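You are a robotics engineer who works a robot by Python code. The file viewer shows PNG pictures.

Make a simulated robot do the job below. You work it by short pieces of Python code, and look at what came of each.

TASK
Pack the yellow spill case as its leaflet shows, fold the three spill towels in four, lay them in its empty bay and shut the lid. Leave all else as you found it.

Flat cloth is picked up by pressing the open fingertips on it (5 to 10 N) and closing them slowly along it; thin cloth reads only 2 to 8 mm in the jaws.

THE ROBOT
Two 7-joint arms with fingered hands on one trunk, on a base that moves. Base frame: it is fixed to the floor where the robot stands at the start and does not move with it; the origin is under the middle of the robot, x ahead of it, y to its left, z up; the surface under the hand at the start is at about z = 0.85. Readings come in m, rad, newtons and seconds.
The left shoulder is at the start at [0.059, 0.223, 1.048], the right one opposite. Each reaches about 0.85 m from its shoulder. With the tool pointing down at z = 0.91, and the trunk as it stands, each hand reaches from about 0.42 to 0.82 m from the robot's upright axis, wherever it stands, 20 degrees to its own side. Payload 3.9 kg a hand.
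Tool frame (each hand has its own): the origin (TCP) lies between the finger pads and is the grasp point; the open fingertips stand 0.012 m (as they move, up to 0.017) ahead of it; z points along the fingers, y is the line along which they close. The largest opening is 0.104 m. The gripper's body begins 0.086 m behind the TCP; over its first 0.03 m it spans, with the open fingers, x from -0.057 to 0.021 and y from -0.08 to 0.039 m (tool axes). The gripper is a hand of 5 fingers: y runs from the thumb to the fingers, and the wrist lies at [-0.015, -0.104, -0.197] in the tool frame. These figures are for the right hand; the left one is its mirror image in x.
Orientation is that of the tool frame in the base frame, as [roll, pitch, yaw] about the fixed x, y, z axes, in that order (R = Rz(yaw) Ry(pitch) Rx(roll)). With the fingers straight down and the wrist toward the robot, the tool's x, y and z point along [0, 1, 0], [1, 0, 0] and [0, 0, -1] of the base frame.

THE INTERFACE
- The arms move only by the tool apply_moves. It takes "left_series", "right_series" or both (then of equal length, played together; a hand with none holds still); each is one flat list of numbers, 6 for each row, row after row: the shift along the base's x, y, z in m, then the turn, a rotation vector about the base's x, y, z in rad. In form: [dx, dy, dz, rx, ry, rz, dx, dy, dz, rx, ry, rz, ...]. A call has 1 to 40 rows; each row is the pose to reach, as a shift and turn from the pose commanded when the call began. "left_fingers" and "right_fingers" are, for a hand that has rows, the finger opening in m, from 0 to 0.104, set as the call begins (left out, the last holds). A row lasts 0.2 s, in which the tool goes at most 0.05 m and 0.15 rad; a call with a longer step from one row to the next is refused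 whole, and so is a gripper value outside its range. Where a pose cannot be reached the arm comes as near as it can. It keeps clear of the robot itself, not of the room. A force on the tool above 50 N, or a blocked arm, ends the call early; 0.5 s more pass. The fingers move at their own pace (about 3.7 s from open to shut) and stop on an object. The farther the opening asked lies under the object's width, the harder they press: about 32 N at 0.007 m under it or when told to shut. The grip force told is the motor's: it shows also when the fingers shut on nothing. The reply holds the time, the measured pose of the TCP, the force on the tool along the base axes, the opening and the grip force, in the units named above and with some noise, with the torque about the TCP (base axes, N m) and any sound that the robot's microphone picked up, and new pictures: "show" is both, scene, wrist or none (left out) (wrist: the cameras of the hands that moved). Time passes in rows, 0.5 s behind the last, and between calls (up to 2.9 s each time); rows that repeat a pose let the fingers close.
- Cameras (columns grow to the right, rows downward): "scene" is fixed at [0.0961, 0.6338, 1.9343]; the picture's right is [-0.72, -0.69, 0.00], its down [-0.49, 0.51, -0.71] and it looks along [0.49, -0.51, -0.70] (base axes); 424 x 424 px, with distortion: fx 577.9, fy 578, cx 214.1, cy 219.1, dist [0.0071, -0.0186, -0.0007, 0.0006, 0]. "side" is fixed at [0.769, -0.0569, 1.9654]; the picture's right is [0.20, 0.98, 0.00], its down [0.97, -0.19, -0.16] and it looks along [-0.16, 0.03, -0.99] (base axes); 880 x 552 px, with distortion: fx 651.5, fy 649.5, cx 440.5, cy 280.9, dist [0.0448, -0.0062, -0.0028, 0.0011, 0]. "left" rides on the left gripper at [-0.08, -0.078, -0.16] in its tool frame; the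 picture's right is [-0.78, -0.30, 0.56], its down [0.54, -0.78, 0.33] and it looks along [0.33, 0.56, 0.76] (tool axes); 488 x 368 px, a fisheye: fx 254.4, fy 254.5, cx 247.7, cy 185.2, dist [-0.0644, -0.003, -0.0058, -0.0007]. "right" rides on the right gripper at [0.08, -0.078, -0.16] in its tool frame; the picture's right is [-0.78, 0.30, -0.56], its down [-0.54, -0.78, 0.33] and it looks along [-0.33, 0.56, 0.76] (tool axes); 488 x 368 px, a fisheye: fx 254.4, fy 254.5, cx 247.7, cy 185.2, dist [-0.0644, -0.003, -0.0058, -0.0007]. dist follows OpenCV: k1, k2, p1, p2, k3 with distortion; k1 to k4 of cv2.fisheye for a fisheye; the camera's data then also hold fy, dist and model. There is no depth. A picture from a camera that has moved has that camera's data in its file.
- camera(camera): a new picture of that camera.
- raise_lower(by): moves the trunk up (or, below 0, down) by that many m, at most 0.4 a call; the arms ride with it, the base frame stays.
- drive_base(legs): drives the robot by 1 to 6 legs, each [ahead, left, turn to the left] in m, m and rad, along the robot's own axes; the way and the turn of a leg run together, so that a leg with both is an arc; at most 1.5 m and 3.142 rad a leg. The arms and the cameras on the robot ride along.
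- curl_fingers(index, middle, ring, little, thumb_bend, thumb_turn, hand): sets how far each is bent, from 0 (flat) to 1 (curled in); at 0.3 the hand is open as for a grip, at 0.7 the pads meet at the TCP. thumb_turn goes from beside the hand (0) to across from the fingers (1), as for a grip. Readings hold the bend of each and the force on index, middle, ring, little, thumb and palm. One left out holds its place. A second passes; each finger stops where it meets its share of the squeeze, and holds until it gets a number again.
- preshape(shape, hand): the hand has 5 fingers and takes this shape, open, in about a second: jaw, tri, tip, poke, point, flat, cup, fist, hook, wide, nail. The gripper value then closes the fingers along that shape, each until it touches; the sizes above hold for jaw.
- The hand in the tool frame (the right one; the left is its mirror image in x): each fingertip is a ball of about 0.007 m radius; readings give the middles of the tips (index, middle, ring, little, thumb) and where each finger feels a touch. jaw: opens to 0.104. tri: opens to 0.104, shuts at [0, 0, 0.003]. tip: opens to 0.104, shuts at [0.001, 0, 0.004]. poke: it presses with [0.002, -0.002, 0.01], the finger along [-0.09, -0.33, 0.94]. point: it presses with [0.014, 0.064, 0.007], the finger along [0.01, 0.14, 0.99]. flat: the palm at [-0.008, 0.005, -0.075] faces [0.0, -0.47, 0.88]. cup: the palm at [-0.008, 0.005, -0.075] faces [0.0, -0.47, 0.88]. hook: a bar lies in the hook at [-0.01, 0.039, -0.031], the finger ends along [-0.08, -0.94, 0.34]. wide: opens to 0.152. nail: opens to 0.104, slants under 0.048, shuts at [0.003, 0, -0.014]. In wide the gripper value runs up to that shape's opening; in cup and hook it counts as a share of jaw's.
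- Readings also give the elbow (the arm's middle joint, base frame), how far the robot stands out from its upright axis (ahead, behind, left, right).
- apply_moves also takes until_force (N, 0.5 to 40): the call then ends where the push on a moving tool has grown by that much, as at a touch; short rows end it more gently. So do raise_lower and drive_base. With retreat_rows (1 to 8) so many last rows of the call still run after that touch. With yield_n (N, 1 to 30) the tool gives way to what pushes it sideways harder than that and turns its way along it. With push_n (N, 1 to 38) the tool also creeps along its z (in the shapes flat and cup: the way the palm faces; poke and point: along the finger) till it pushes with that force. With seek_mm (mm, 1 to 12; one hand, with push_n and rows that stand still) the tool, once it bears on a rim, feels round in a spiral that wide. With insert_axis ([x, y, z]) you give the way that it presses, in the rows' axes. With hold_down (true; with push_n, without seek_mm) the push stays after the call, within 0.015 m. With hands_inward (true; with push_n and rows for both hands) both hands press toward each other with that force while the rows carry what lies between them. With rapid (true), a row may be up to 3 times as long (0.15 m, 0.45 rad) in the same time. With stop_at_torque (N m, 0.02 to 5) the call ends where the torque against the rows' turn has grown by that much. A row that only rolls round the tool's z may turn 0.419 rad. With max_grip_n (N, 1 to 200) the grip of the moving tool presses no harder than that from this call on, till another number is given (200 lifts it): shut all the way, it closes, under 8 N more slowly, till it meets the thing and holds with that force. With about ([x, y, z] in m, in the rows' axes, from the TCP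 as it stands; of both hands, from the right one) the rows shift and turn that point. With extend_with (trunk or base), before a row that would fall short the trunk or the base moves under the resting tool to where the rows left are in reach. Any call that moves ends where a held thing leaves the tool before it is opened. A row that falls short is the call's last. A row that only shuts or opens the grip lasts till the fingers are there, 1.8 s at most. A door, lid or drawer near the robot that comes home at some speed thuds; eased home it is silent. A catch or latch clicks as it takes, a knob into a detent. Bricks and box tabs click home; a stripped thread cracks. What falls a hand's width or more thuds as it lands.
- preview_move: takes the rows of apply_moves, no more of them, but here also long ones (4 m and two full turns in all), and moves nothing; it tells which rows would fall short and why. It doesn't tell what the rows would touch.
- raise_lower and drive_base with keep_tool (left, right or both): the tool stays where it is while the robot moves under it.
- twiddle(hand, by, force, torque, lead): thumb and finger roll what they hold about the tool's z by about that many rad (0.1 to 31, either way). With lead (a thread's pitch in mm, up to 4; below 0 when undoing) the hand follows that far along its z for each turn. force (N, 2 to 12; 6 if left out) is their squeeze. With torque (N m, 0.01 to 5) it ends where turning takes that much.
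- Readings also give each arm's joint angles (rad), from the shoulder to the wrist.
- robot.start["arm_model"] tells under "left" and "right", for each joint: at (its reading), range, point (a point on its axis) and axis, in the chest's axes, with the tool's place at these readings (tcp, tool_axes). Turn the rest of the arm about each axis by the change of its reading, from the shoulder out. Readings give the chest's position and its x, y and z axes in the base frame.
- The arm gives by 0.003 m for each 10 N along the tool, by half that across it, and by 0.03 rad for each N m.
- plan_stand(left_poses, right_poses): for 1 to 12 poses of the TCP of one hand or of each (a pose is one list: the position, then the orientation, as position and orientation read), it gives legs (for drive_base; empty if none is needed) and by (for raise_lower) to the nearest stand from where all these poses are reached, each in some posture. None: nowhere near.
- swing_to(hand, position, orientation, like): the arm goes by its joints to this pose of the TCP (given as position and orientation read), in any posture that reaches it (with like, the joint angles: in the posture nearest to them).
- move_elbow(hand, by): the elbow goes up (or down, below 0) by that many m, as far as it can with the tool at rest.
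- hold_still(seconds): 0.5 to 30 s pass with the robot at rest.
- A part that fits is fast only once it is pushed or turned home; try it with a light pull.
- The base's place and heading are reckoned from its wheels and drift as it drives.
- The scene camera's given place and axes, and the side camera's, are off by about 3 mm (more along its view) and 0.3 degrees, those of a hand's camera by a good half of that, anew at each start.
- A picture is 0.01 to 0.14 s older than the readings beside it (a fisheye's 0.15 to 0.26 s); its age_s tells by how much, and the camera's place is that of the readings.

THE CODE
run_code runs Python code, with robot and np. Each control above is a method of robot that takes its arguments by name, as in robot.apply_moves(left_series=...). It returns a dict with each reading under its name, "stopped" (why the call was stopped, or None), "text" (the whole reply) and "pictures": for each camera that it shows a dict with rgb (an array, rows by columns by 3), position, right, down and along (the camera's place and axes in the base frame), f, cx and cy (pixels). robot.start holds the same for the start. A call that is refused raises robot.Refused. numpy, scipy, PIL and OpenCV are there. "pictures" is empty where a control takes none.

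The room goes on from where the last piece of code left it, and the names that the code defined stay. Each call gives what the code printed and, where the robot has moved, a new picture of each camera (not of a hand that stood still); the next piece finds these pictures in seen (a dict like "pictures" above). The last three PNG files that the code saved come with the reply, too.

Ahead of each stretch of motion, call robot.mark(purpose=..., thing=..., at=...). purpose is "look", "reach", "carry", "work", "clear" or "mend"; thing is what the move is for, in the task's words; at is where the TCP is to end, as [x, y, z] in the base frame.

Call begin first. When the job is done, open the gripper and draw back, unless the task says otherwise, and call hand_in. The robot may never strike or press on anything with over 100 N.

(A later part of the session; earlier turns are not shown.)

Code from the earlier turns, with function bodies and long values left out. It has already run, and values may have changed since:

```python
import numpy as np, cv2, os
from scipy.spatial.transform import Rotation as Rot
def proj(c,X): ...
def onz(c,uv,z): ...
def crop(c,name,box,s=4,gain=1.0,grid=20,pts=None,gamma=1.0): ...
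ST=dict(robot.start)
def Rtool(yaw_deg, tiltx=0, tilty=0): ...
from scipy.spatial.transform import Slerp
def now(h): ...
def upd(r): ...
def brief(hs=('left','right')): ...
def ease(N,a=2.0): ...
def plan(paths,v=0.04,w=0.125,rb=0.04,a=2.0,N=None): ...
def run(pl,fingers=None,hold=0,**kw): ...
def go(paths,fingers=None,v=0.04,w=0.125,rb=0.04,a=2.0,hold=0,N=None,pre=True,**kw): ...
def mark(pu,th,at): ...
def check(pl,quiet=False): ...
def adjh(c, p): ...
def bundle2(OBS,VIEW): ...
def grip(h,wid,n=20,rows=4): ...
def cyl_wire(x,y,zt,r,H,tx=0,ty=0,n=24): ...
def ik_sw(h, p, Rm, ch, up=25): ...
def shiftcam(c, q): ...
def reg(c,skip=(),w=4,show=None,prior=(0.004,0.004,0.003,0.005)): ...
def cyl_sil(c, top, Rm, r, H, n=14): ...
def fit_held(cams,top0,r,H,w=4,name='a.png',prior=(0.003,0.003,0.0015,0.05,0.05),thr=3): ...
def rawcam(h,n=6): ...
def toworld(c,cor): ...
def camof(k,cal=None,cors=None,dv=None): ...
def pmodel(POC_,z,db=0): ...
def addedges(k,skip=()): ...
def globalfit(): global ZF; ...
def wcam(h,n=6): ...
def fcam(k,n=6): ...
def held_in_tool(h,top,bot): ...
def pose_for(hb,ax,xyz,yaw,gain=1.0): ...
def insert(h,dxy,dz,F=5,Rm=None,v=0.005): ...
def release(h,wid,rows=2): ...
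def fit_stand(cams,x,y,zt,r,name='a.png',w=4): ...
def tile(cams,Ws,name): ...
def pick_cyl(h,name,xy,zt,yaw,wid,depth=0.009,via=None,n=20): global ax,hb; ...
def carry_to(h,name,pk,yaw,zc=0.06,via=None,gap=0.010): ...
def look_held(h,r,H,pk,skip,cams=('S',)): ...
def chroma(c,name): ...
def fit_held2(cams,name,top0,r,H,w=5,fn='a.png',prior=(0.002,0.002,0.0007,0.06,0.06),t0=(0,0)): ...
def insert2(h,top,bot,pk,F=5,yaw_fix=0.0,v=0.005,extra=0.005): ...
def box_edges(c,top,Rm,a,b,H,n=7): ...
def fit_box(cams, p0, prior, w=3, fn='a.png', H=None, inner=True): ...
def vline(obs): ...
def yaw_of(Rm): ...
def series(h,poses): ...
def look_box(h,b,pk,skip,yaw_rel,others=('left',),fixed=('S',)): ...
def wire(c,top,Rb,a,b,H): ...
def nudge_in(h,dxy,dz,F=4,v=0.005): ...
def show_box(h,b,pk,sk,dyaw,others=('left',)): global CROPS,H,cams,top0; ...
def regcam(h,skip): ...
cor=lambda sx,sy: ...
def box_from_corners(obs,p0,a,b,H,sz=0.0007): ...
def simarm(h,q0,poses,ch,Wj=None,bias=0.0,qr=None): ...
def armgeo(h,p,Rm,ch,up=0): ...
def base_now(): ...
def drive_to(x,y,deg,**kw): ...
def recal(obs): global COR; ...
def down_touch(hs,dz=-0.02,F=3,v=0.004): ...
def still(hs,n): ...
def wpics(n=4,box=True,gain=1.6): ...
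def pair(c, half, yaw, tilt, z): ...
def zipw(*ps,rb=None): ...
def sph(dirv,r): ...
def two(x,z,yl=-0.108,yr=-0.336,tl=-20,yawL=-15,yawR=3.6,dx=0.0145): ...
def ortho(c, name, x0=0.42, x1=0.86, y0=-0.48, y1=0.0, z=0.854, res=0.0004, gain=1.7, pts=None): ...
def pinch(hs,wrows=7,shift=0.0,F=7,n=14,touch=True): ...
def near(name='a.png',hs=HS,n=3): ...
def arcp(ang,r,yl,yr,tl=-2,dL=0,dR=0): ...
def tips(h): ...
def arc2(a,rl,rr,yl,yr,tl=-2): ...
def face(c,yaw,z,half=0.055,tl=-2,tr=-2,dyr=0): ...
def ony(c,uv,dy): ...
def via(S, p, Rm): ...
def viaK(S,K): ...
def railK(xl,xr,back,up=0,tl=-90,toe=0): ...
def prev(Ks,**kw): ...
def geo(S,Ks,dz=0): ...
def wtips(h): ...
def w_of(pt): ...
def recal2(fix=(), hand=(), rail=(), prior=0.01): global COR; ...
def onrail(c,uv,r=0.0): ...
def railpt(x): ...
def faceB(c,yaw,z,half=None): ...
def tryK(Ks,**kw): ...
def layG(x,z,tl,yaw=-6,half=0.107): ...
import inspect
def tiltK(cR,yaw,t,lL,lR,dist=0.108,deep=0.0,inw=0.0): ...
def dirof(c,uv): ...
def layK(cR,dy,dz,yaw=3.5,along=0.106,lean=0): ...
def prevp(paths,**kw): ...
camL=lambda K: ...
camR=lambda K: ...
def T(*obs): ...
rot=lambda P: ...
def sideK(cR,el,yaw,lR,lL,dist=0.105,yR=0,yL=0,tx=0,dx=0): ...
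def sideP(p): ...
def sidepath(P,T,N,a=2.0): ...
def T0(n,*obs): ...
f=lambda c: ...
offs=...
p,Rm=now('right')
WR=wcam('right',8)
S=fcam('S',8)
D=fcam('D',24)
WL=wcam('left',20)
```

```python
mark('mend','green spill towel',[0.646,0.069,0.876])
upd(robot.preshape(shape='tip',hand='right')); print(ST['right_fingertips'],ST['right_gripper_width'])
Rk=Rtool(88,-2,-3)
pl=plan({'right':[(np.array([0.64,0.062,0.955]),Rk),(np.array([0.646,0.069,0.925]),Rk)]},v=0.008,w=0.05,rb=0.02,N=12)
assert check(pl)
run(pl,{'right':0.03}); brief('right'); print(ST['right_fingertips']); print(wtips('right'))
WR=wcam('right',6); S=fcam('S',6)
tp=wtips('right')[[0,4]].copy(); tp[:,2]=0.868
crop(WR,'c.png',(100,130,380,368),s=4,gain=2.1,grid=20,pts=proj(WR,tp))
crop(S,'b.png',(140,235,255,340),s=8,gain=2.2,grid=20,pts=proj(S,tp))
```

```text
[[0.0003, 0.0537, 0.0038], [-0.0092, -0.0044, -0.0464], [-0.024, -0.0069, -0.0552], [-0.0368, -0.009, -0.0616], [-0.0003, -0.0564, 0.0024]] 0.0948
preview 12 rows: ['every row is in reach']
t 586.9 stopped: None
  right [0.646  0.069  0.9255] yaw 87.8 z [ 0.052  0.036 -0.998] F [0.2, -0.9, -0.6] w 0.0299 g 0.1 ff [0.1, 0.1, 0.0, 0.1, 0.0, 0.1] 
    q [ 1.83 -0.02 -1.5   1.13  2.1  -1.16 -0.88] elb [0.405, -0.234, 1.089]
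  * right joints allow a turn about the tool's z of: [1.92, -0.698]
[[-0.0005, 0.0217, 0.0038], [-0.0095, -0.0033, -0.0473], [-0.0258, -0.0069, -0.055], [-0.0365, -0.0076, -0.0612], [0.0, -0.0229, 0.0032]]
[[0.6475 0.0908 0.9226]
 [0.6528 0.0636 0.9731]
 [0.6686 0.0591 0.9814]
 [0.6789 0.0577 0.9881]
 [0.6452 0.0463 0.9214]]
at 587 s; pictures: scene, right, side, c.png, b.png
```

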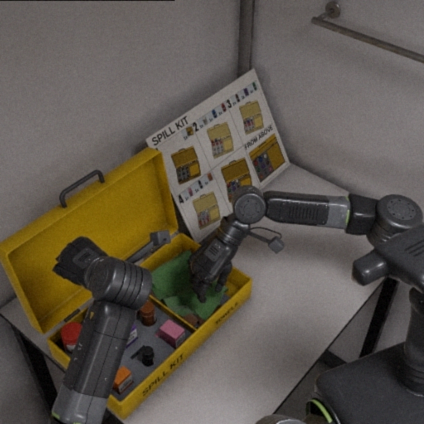

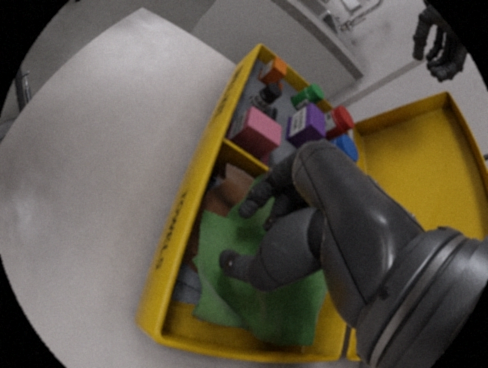

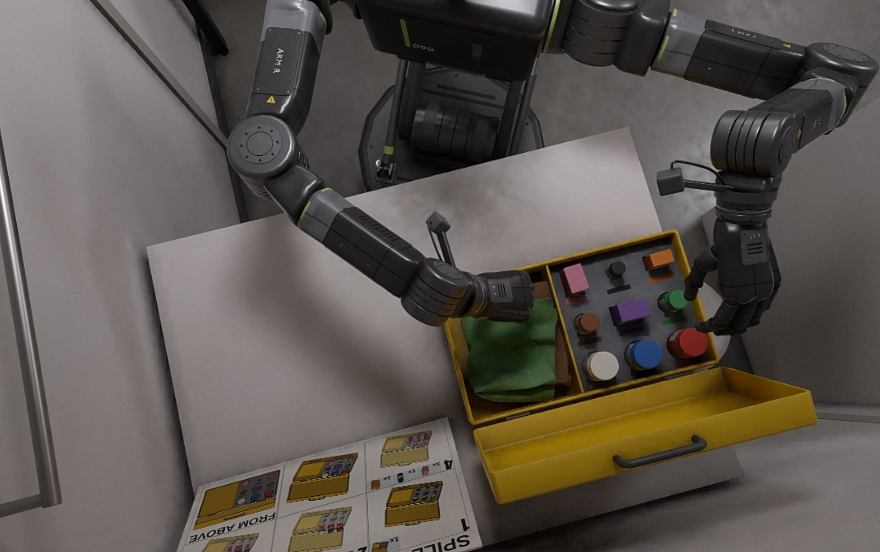

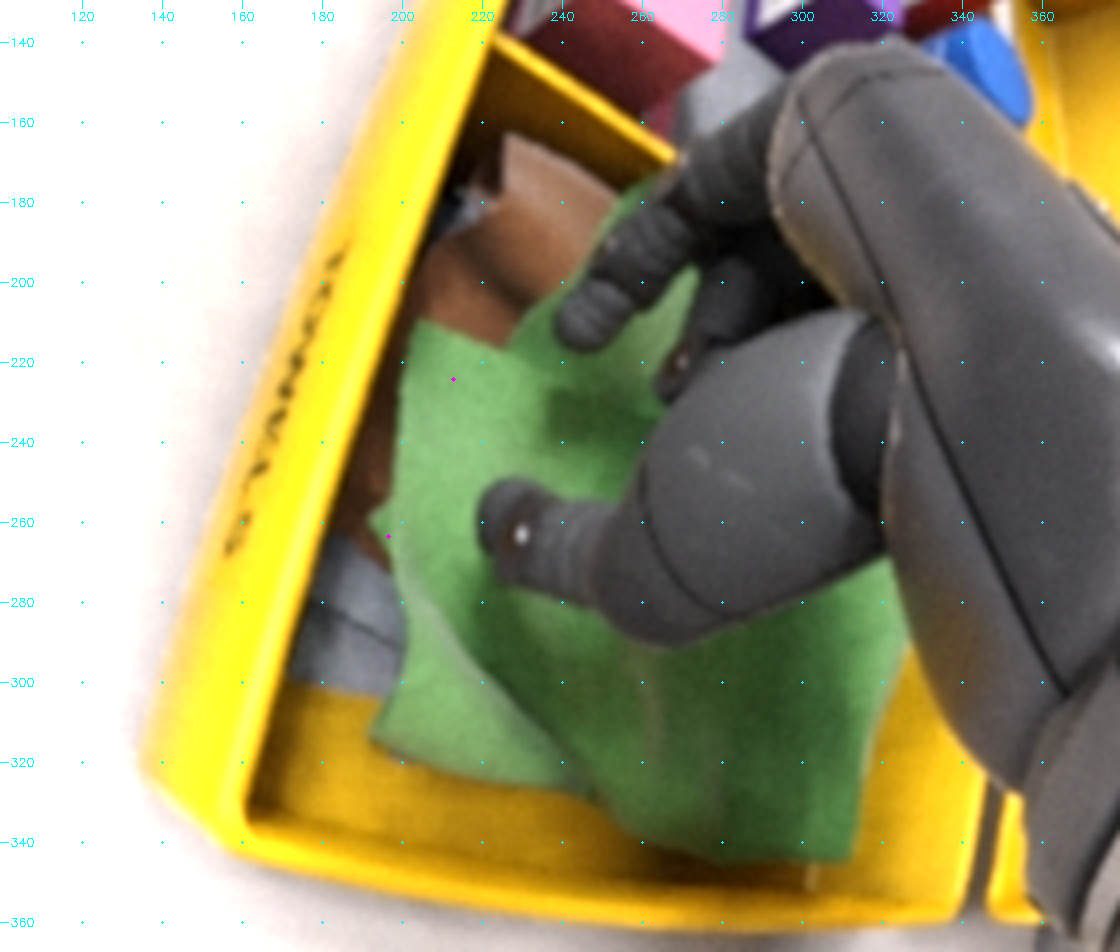

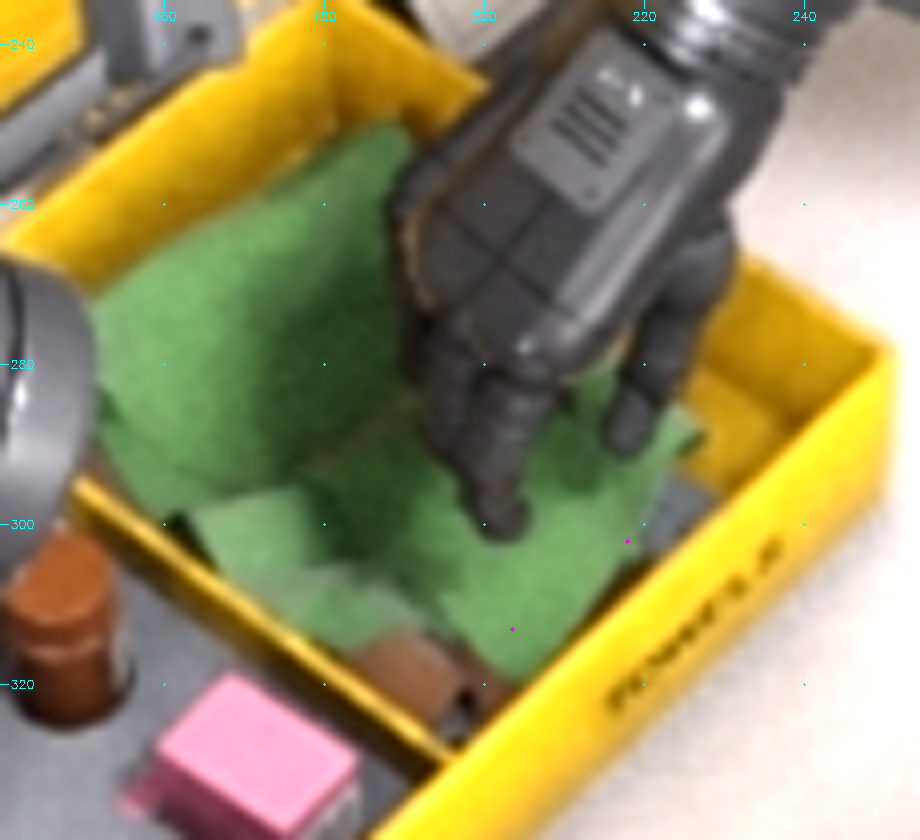

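```python
Rk=Rtool(92,-2,-3); c=np.array([0.6475,0.0735,0.886])
mark('mend','green spill towel',c)
go({'right':[(c,Rk)]},v=0.016,w=0.05)
down_touch(['right'],-0.02,2.5,0.004); print(wtips('right')[[0,4]])
p,Rm=now('right'); d=Rm[:,1].copy(); d[2]=0
pl={'right':[(p,Rm)]+[(p-d*0.009*min(1,(i+1)/5),Rm) for i in range(7)]}
run(pl,{'right':0.0},push_n=4,max_grip_n=12); brief('right'); print(np.array(ST['right_fingertips'])[[0,4]])
p,Rm=now('right')
go({'right':[(p+[0.003,0.008,0.026],Rm)]},v=0.011,a=1.0); brief('right'); print(np.array(ST['right_fingertips'])[[0,4]])
WL=wcam('left',3); WR=wcam('right',3); S=fcam('S',3)
crop(WL,'a.png',(360,160,488,368),s=5,gain=2.4,grid=10)
crop(S,'b.png',(140,235,255,340),s=8,gain=2.2,grid=20)
crop(WR,'c.png',(100,130,380,368),s=4,gain=2.3,grid=20)
```

```text
t 589.6 stopped: stopped in row 4 (right hand): the force on the tool changed by as much as was asked; the commanded pose now lies on the row's line, as far along as the tool got
  right [0.6478 0.0738 0.8781] yaw 92.4 z [ 0.048  0.034 -0.998] F [-0.5, -0.7, 1.3] w 0.0302 g 0.0 ff [0.0, 0.0, 0.0, 0.1, 0.0, 0.1] 
    q [ 1.74 -0.06 -1.5   1.08  2.06 -1.18 -1.  ] elb [0.411, -0.222, 1.057]
  * right joints allow a turn about the tool's z of: [2.269, -0.524]
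  * stopped in row 4 (right hand): the force on the tool changed by as much as was asked; the commanded pose now lies on the row's line, as far along as the tool got
[[0.6476 0.0956 0.875 ]
 [0.6479 0.0504 0.8746]]
t 593.0 stopped: None
  right [0.6471 0.0665 0.8778] yaw 92.6 z [ 0.049  0.036 -0.998] F [-0.2, 0.8, 3.7] w 0.0 g 11.5 ff [0.1, 0.0, 0.0, 0.1, 0.1, 0.0] 
    q [ 1.73 -0.05 -1.5   1.09  2.06 -1.19 -1.01] elb [0.409, -0.228, 1.055]
  * right joints allow a turn about the tool's z of: [2.269, -0.524]
[[ 0.0031  0.0034  0.0039]
 [ 0.0004 -0.0111  0.0041]]
t 594.7 stopped: None
  right [0.6506 0.0727 0.9019] yaw 92.4 z [ 0.048  0.034 -0.998] F [0.4, -1.0, -0.5] w 0.0 g 11.7 ff [0.0, 0.1, 0.0, 0.1, 0.0, 0.0] 
    q [ 1.76 -0.08 -1.47  1.05  2.07 -1.23 -0.99] elb [0.412, -0.219, 1.067]
  * right joints allow a turn about the tool's z of: [2.094, -0.524]
[[ 0.0031  0.0034  0.0039]
 [ 0.0004 -0.0111  0.0041]]
at 599 s; pictures: scene, right, side, a.png, b.png, c.png
```

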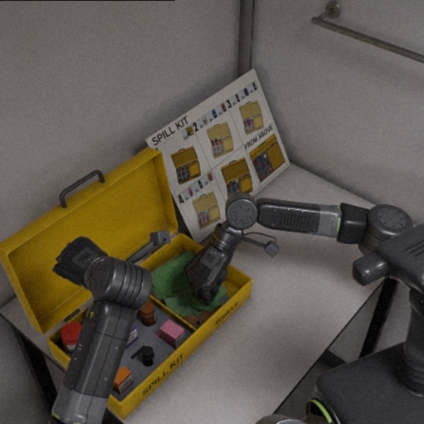

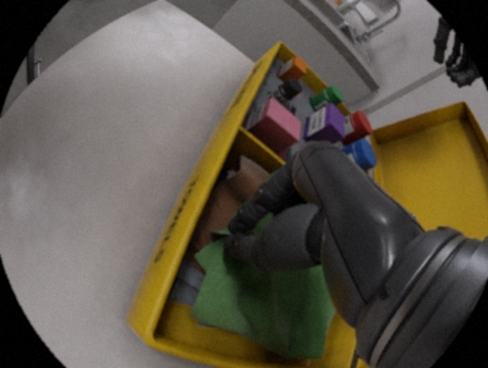

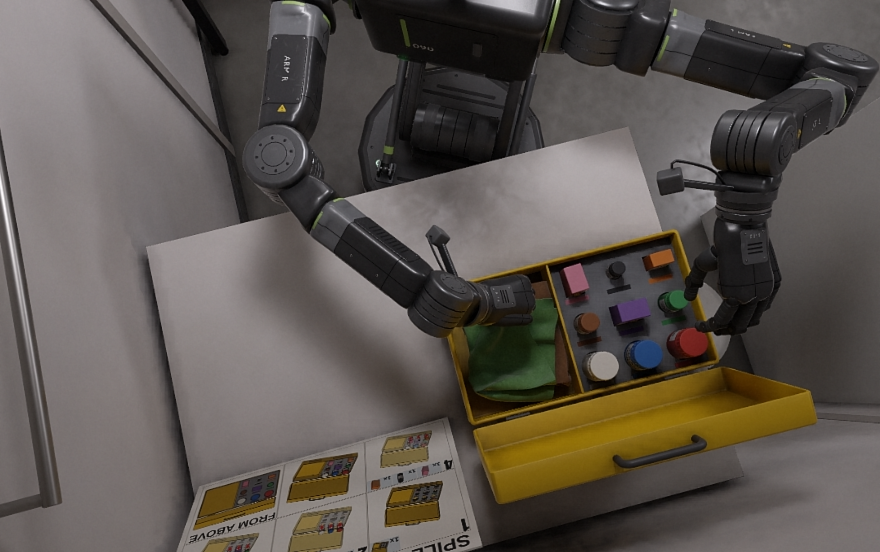

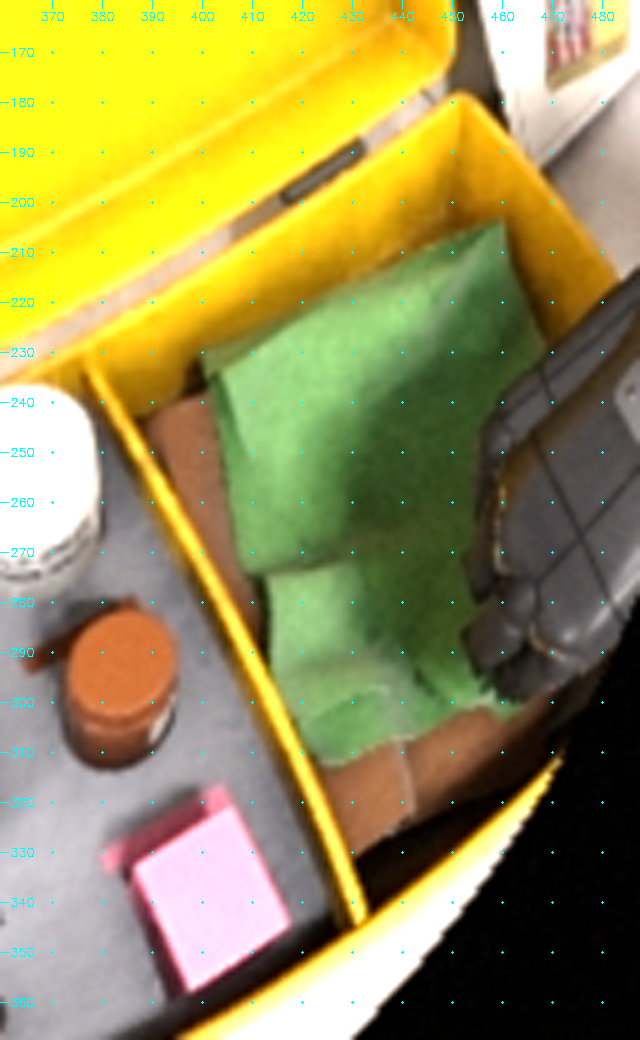

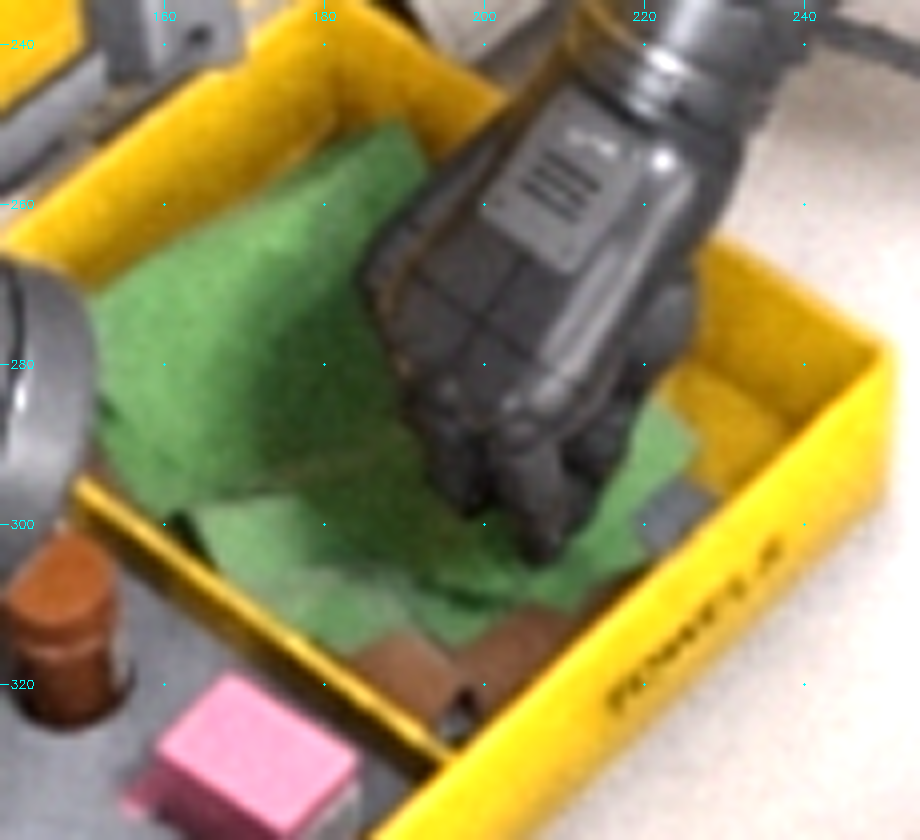

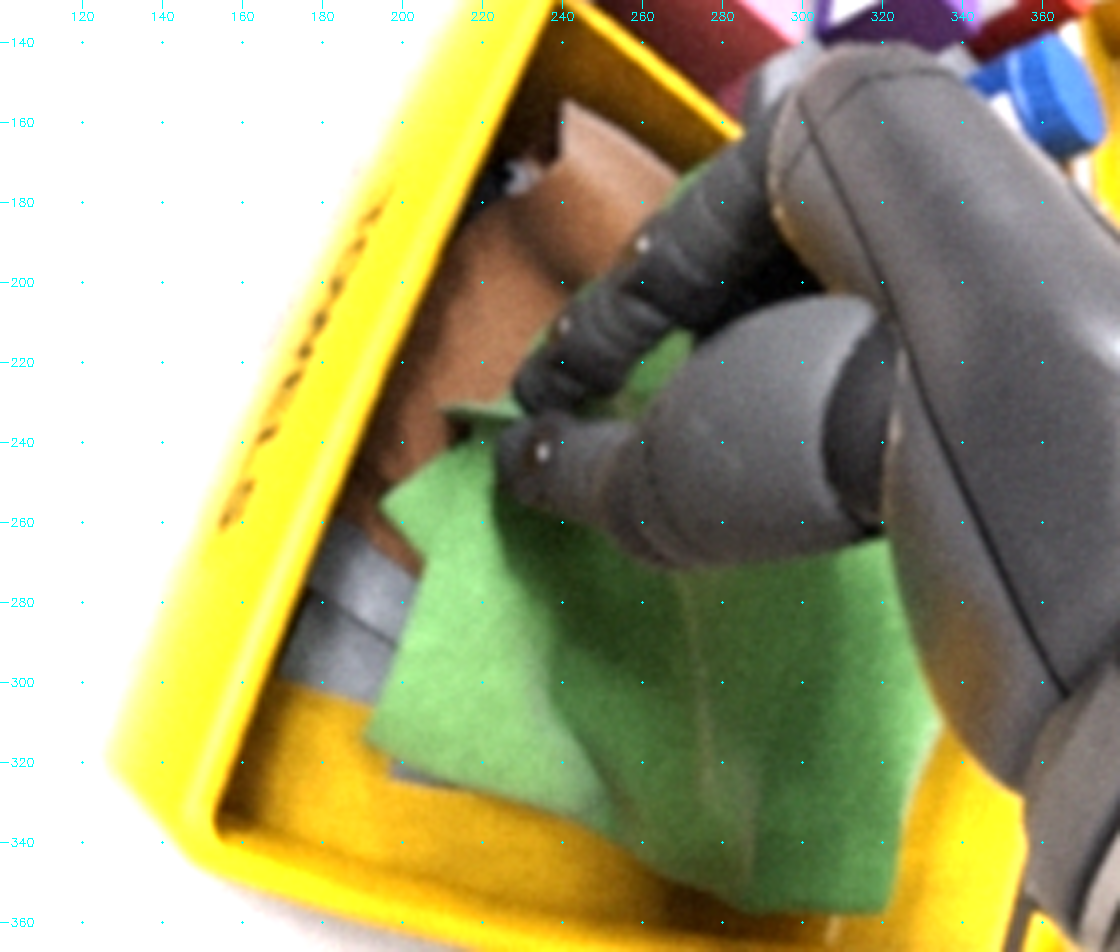

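```python
mark('mend','green spill towel',[0.662,0.127,0.90])
path=[(np.array([0.657,0.10,0.917]),Rtool(90,-12,-3)),(np.array([0.662,0.126,0.914]),Rtool(88,-23,-3)),(np.array([0.662,0.128,0.902]),Rtool(88,-26,-3))]
pl=prevp({'right':path},v=0.01,w=0.06,rb=0.01)
run(pl,until_force=3); brief('right'); print(np.array(ST['right_fingertips'])[[0,4]])
WL=wcam('left',3); WR=wcam('right',3); S=fcam('S',3)
crop(WL,'a.png',(360,160,488,368),s=5,gain=2.4,grid=10)
crop(S,'b.png',(140,235,255,340),s=8,gain=2.2,grid=20)
crop(WR,'c.png',(100,130,380,368),s=4,gain=2.3,grid=20)
```

```text
10 ['every row is in reach']
t 603.5 stopped: None
  right [0.6621 0.1285 0.9013] yaw 89.2 z [ 0.065  0.439 -0.896] F [0.2, -1.0, -0.2] w 0.0 g 12.1 ff [0.0, 0.0, 0.0, 0.1, 0.0, 0.0] 
    q [ 1.6  -0.05 -1.4   1.06  2.29 -0.97 -1.16] elb [0.407, -0.226, 1.013]
  * right joints allow a turn about the tool's z of: [1.222, -0.524]
[[ 0.0031  0.0034  0.0039]
 [-0.0005 -0.01    0.0038]]
at 604 s; pictures: scene, right, side, a.png, b.png, c.png
```

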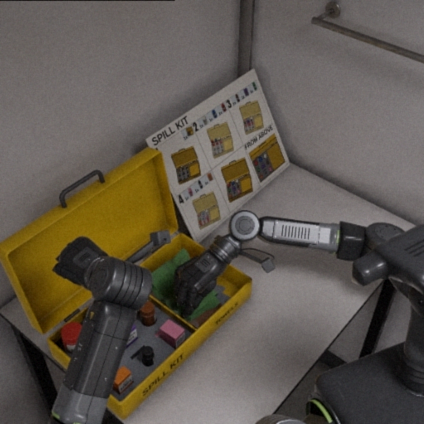

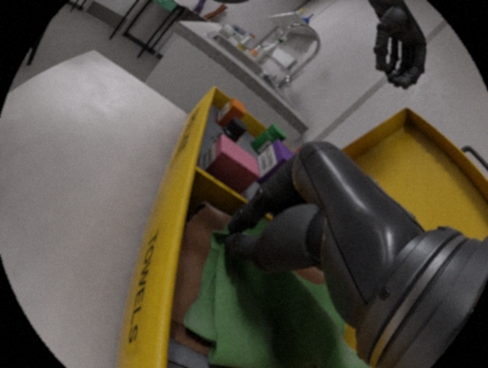

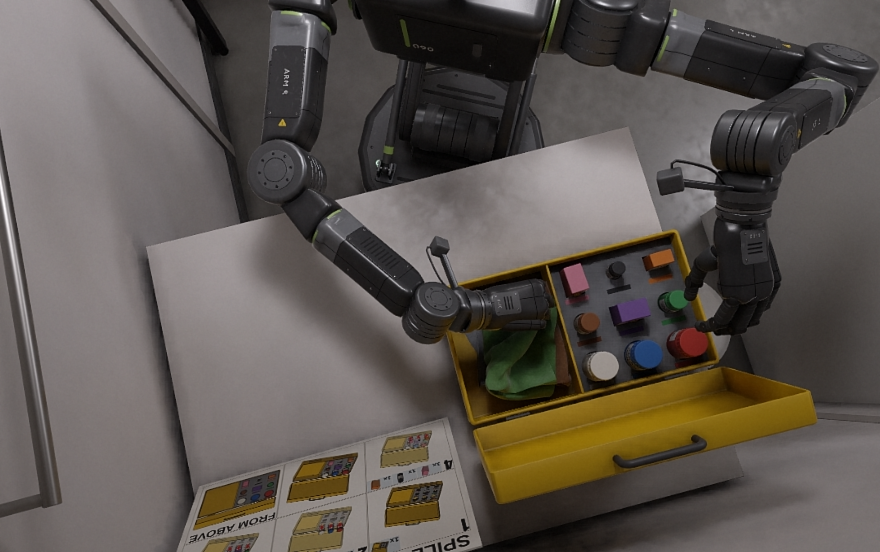

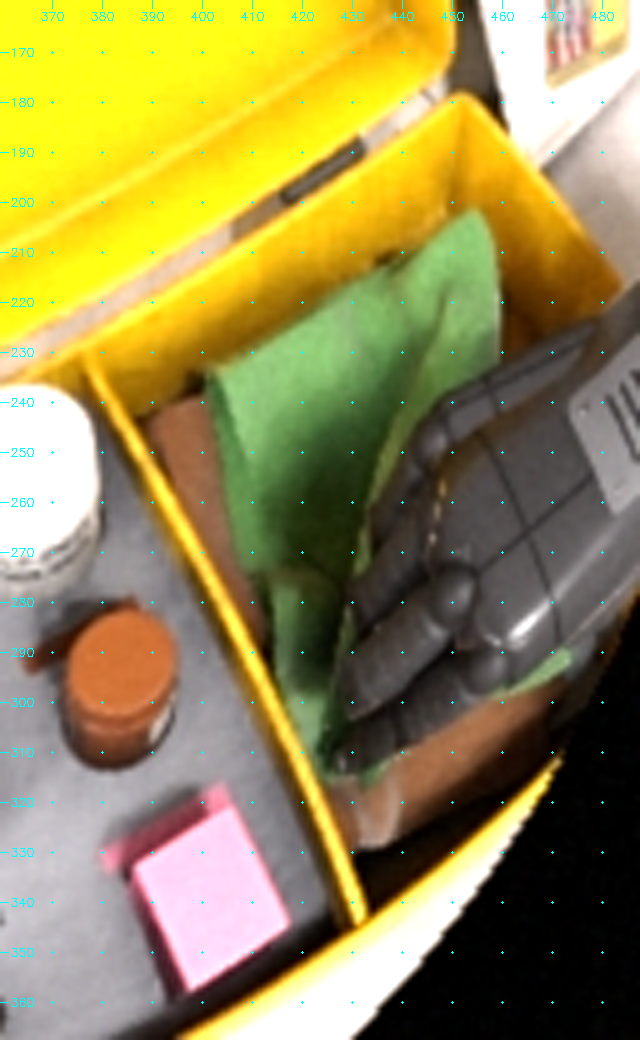

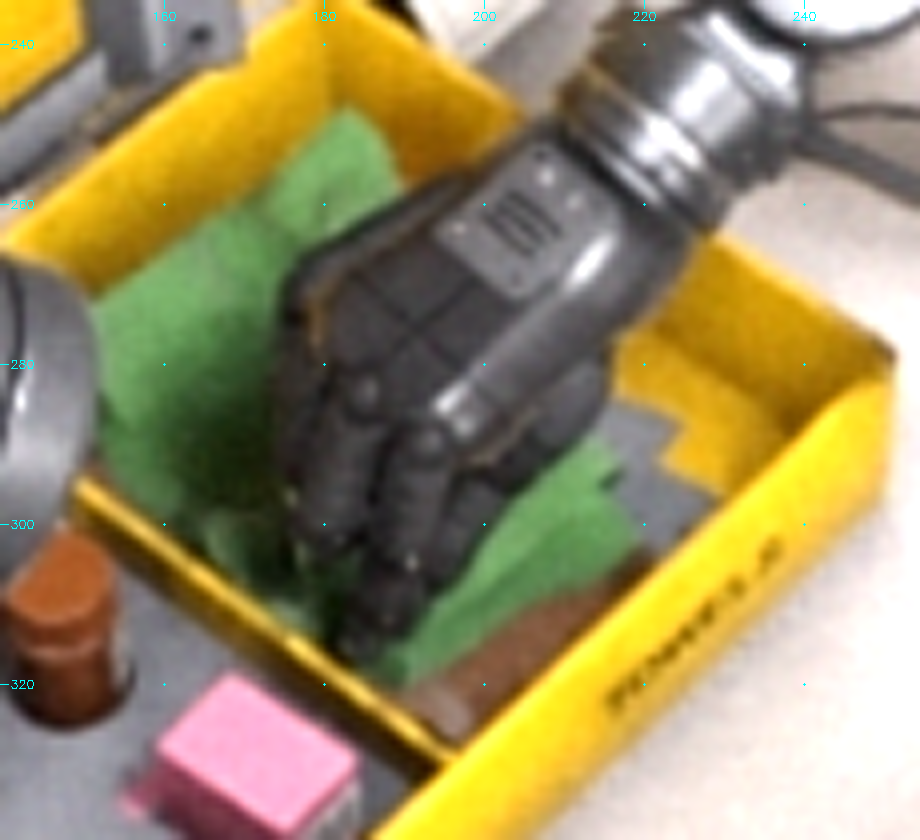

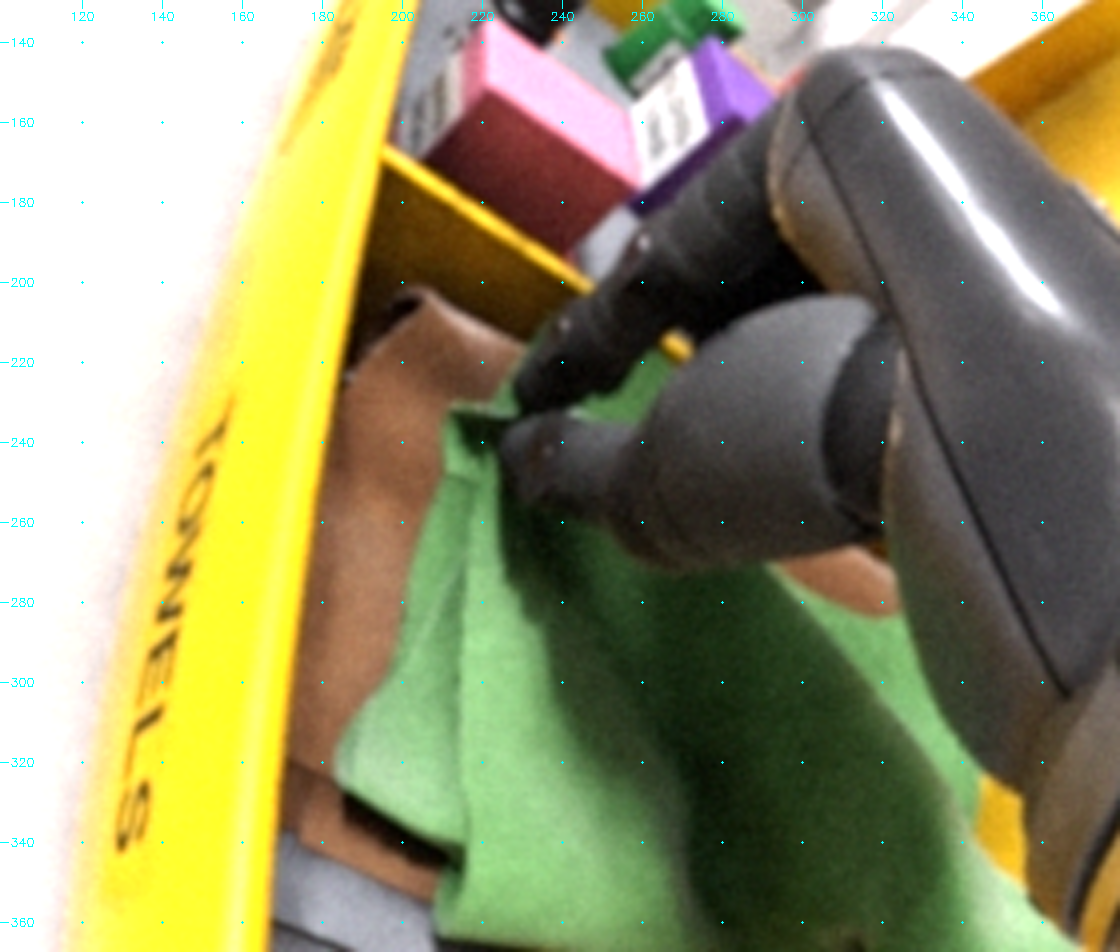

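```python
p,Rm=now('right')
mark('clear','green spill towel',[0.59,0.06,0.97])
rows=[(p+np.array(o),Rm) for o in ([0,-0.002,0.001],[0,-0.005,0.002],[0,-0.007,0.006])]
rest=[p+[0,-0.009,0.016],p+[-0.002,-0.012,0.032],p+[-0.012,-0.02,0.05],p+[-0.03,-0.033,0.062],p+[-0.05,-0.05,0.068],p+[-0.066,-0.063,0.07],p+[-0.072,-0.068,0.07]]
sl=Slerp([0,1],Rot.from_matrix([Rm,Rtool(88,-12,-3)]))
rows+=[(q,sl(min(1,i/6)).as_matrix()) for i,q in enumerate(rest)]
run({'right':rows},{'right':0.02}); brief('right')
WL=wcam('left',8); WR=wcam('right',8); S=fcam('S',8); D=fcam('D',10)
ortho(D,'a.png',0.58,0.86,-0.06,0.20,z=0.885,res=0.0003,gain=2.3)
crop(S,'b.png',(140,235,255,340),s=8,gain=2.2,grid=20)
crop(WL,'c.png',(360,160,488,368),s=5,gain=2.4,grid=10)
```

```text
t 606.2 stopped: None
  right [0.5903 0.0603 0.9718] yaw 88.7 z [ 0.057  0.204 -0.977] F [0.1, -1.0, -0.4] w 0.022 g 0.0 ff [0.0, 0.0, 0.1, 0.0, 0.0, 0.1] 
    q [ 1.87  0.19 -1.48  1.45  2.24 -1.02 -0.83] elb [0.373, -0.297, 1.103]
  * right joints allow a turn about the tool's z of: [1.571, -1.396]
at 606 s; pictures: scene, right, side, a.png, b.png, c.png
```

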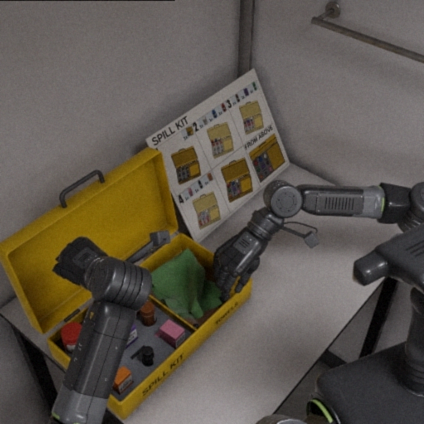

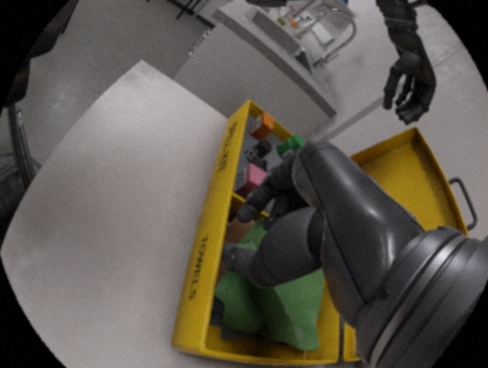

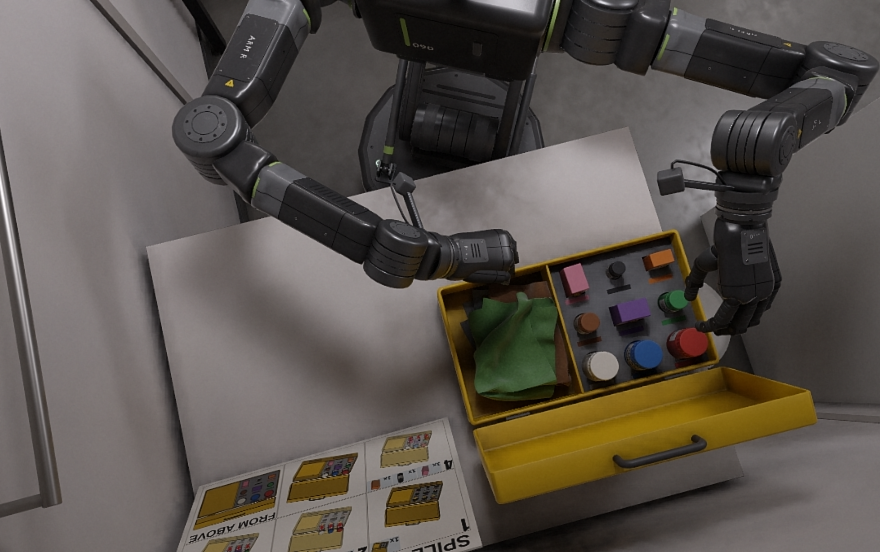

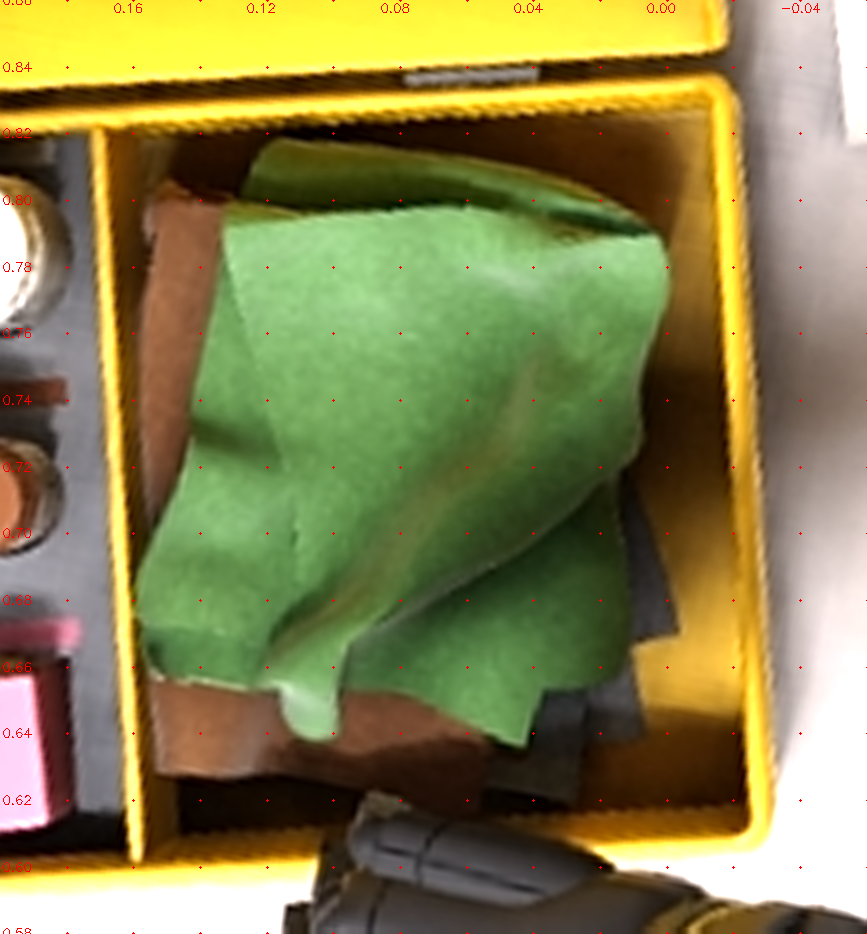

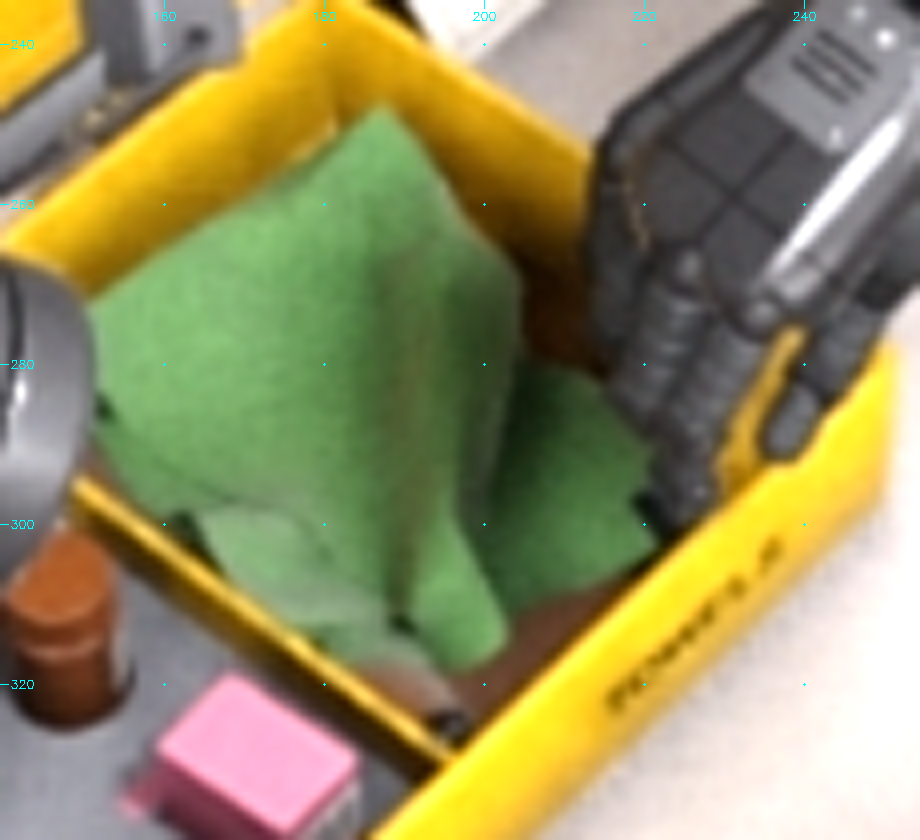

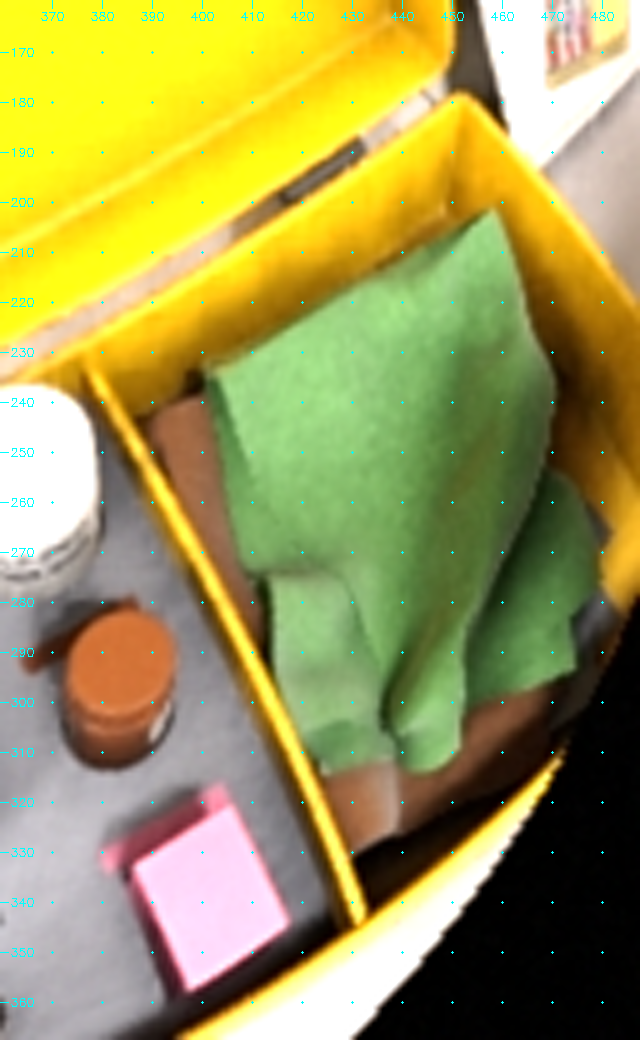

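```python
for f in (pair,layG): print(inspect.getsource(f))
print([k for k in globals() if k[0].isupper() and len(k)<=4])
T0('ridge end',(WL,(448,309)),(S,(201,313)))
T0('ridge knee',(WL,(450,287)),(S,(195,296)))
T0('corner?',(WL,(437,303)),(S,(189,312)))
uvD=proj(D,np.array([[0.639,0.104,0.885],[0.668,0.096,0.885],[0.66,0.12,0.885]])); print(uvD)
T0('ridge end D',(WL,(447,311)),(D,tuple(uvD[0])))
T0('knee D',(WL,(452,287)),(D,tuple(uvD[1])))
crop(D,'a.png',(490,275,570,345),s=12,gain=2.2,grid=10)
crop(WL,'b.png',(410,255,488,345),s=10,gain=2.4,grid=10)
```

```text
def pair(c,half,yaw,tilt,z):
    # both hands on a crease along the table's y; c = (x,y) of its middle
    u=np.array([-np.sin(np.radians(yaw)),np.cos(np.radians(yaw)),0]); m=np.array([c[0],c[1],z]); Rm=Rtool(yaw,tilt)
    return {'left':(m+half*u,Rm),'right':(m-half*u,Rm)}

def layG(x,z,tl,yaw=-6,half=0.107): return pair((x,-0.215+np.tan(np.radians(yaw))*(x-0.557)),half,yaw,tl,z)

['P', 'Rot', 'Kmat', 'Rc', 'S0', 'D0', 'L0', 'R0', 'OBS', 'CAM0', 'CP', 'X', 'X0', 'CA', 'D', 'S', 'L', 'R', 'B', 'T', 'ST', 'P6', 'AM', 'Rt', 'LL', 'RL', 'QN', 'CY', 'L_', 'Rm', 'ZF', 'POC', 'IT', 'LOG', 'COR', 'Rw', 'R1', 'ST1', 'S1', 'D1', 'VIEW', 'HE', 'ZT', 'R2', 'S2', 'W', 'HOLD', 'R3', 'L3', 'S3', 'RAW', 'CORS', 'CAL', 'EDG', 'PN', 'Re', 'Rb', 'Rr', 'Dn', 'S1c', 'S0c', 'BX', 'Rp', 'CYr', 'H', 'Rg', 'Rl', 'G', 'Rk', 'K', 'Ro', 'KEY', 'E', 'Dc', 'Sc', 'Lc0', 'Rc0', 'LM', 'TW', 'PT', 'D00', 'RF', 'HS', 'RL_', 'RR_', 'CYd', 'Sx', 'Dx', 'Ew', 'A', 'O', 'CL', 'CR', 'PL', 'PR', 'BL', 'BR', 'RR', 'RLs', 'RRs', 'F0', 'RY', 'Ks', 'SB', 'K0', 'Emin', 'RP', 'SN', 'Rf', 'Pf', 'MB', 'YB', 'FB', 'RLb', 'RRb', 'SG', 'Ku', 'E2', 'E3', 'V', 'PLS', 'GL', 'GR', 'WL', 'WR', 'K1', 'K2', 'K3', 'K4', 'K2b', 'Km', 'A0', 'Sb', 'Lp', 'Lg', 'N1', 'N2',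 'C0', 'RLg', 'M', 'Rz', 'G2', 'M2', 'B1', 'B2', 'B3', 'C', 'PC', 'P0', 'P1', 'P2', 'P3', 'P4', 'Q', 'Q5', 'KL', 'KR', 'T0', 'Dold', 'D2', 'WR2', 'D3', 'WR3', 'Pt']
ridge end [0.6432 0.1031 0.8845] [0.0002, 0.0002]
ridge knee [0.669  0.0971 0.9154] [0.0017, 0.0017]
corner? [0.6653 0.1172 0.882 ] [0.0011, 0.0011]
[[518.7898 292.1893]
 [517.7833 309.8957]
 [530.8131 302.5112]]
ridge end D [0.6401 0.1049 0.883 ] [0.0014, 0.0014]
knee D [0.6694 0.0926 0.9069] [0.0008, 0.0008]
at 606 s; pictures: a.png, b.png
```

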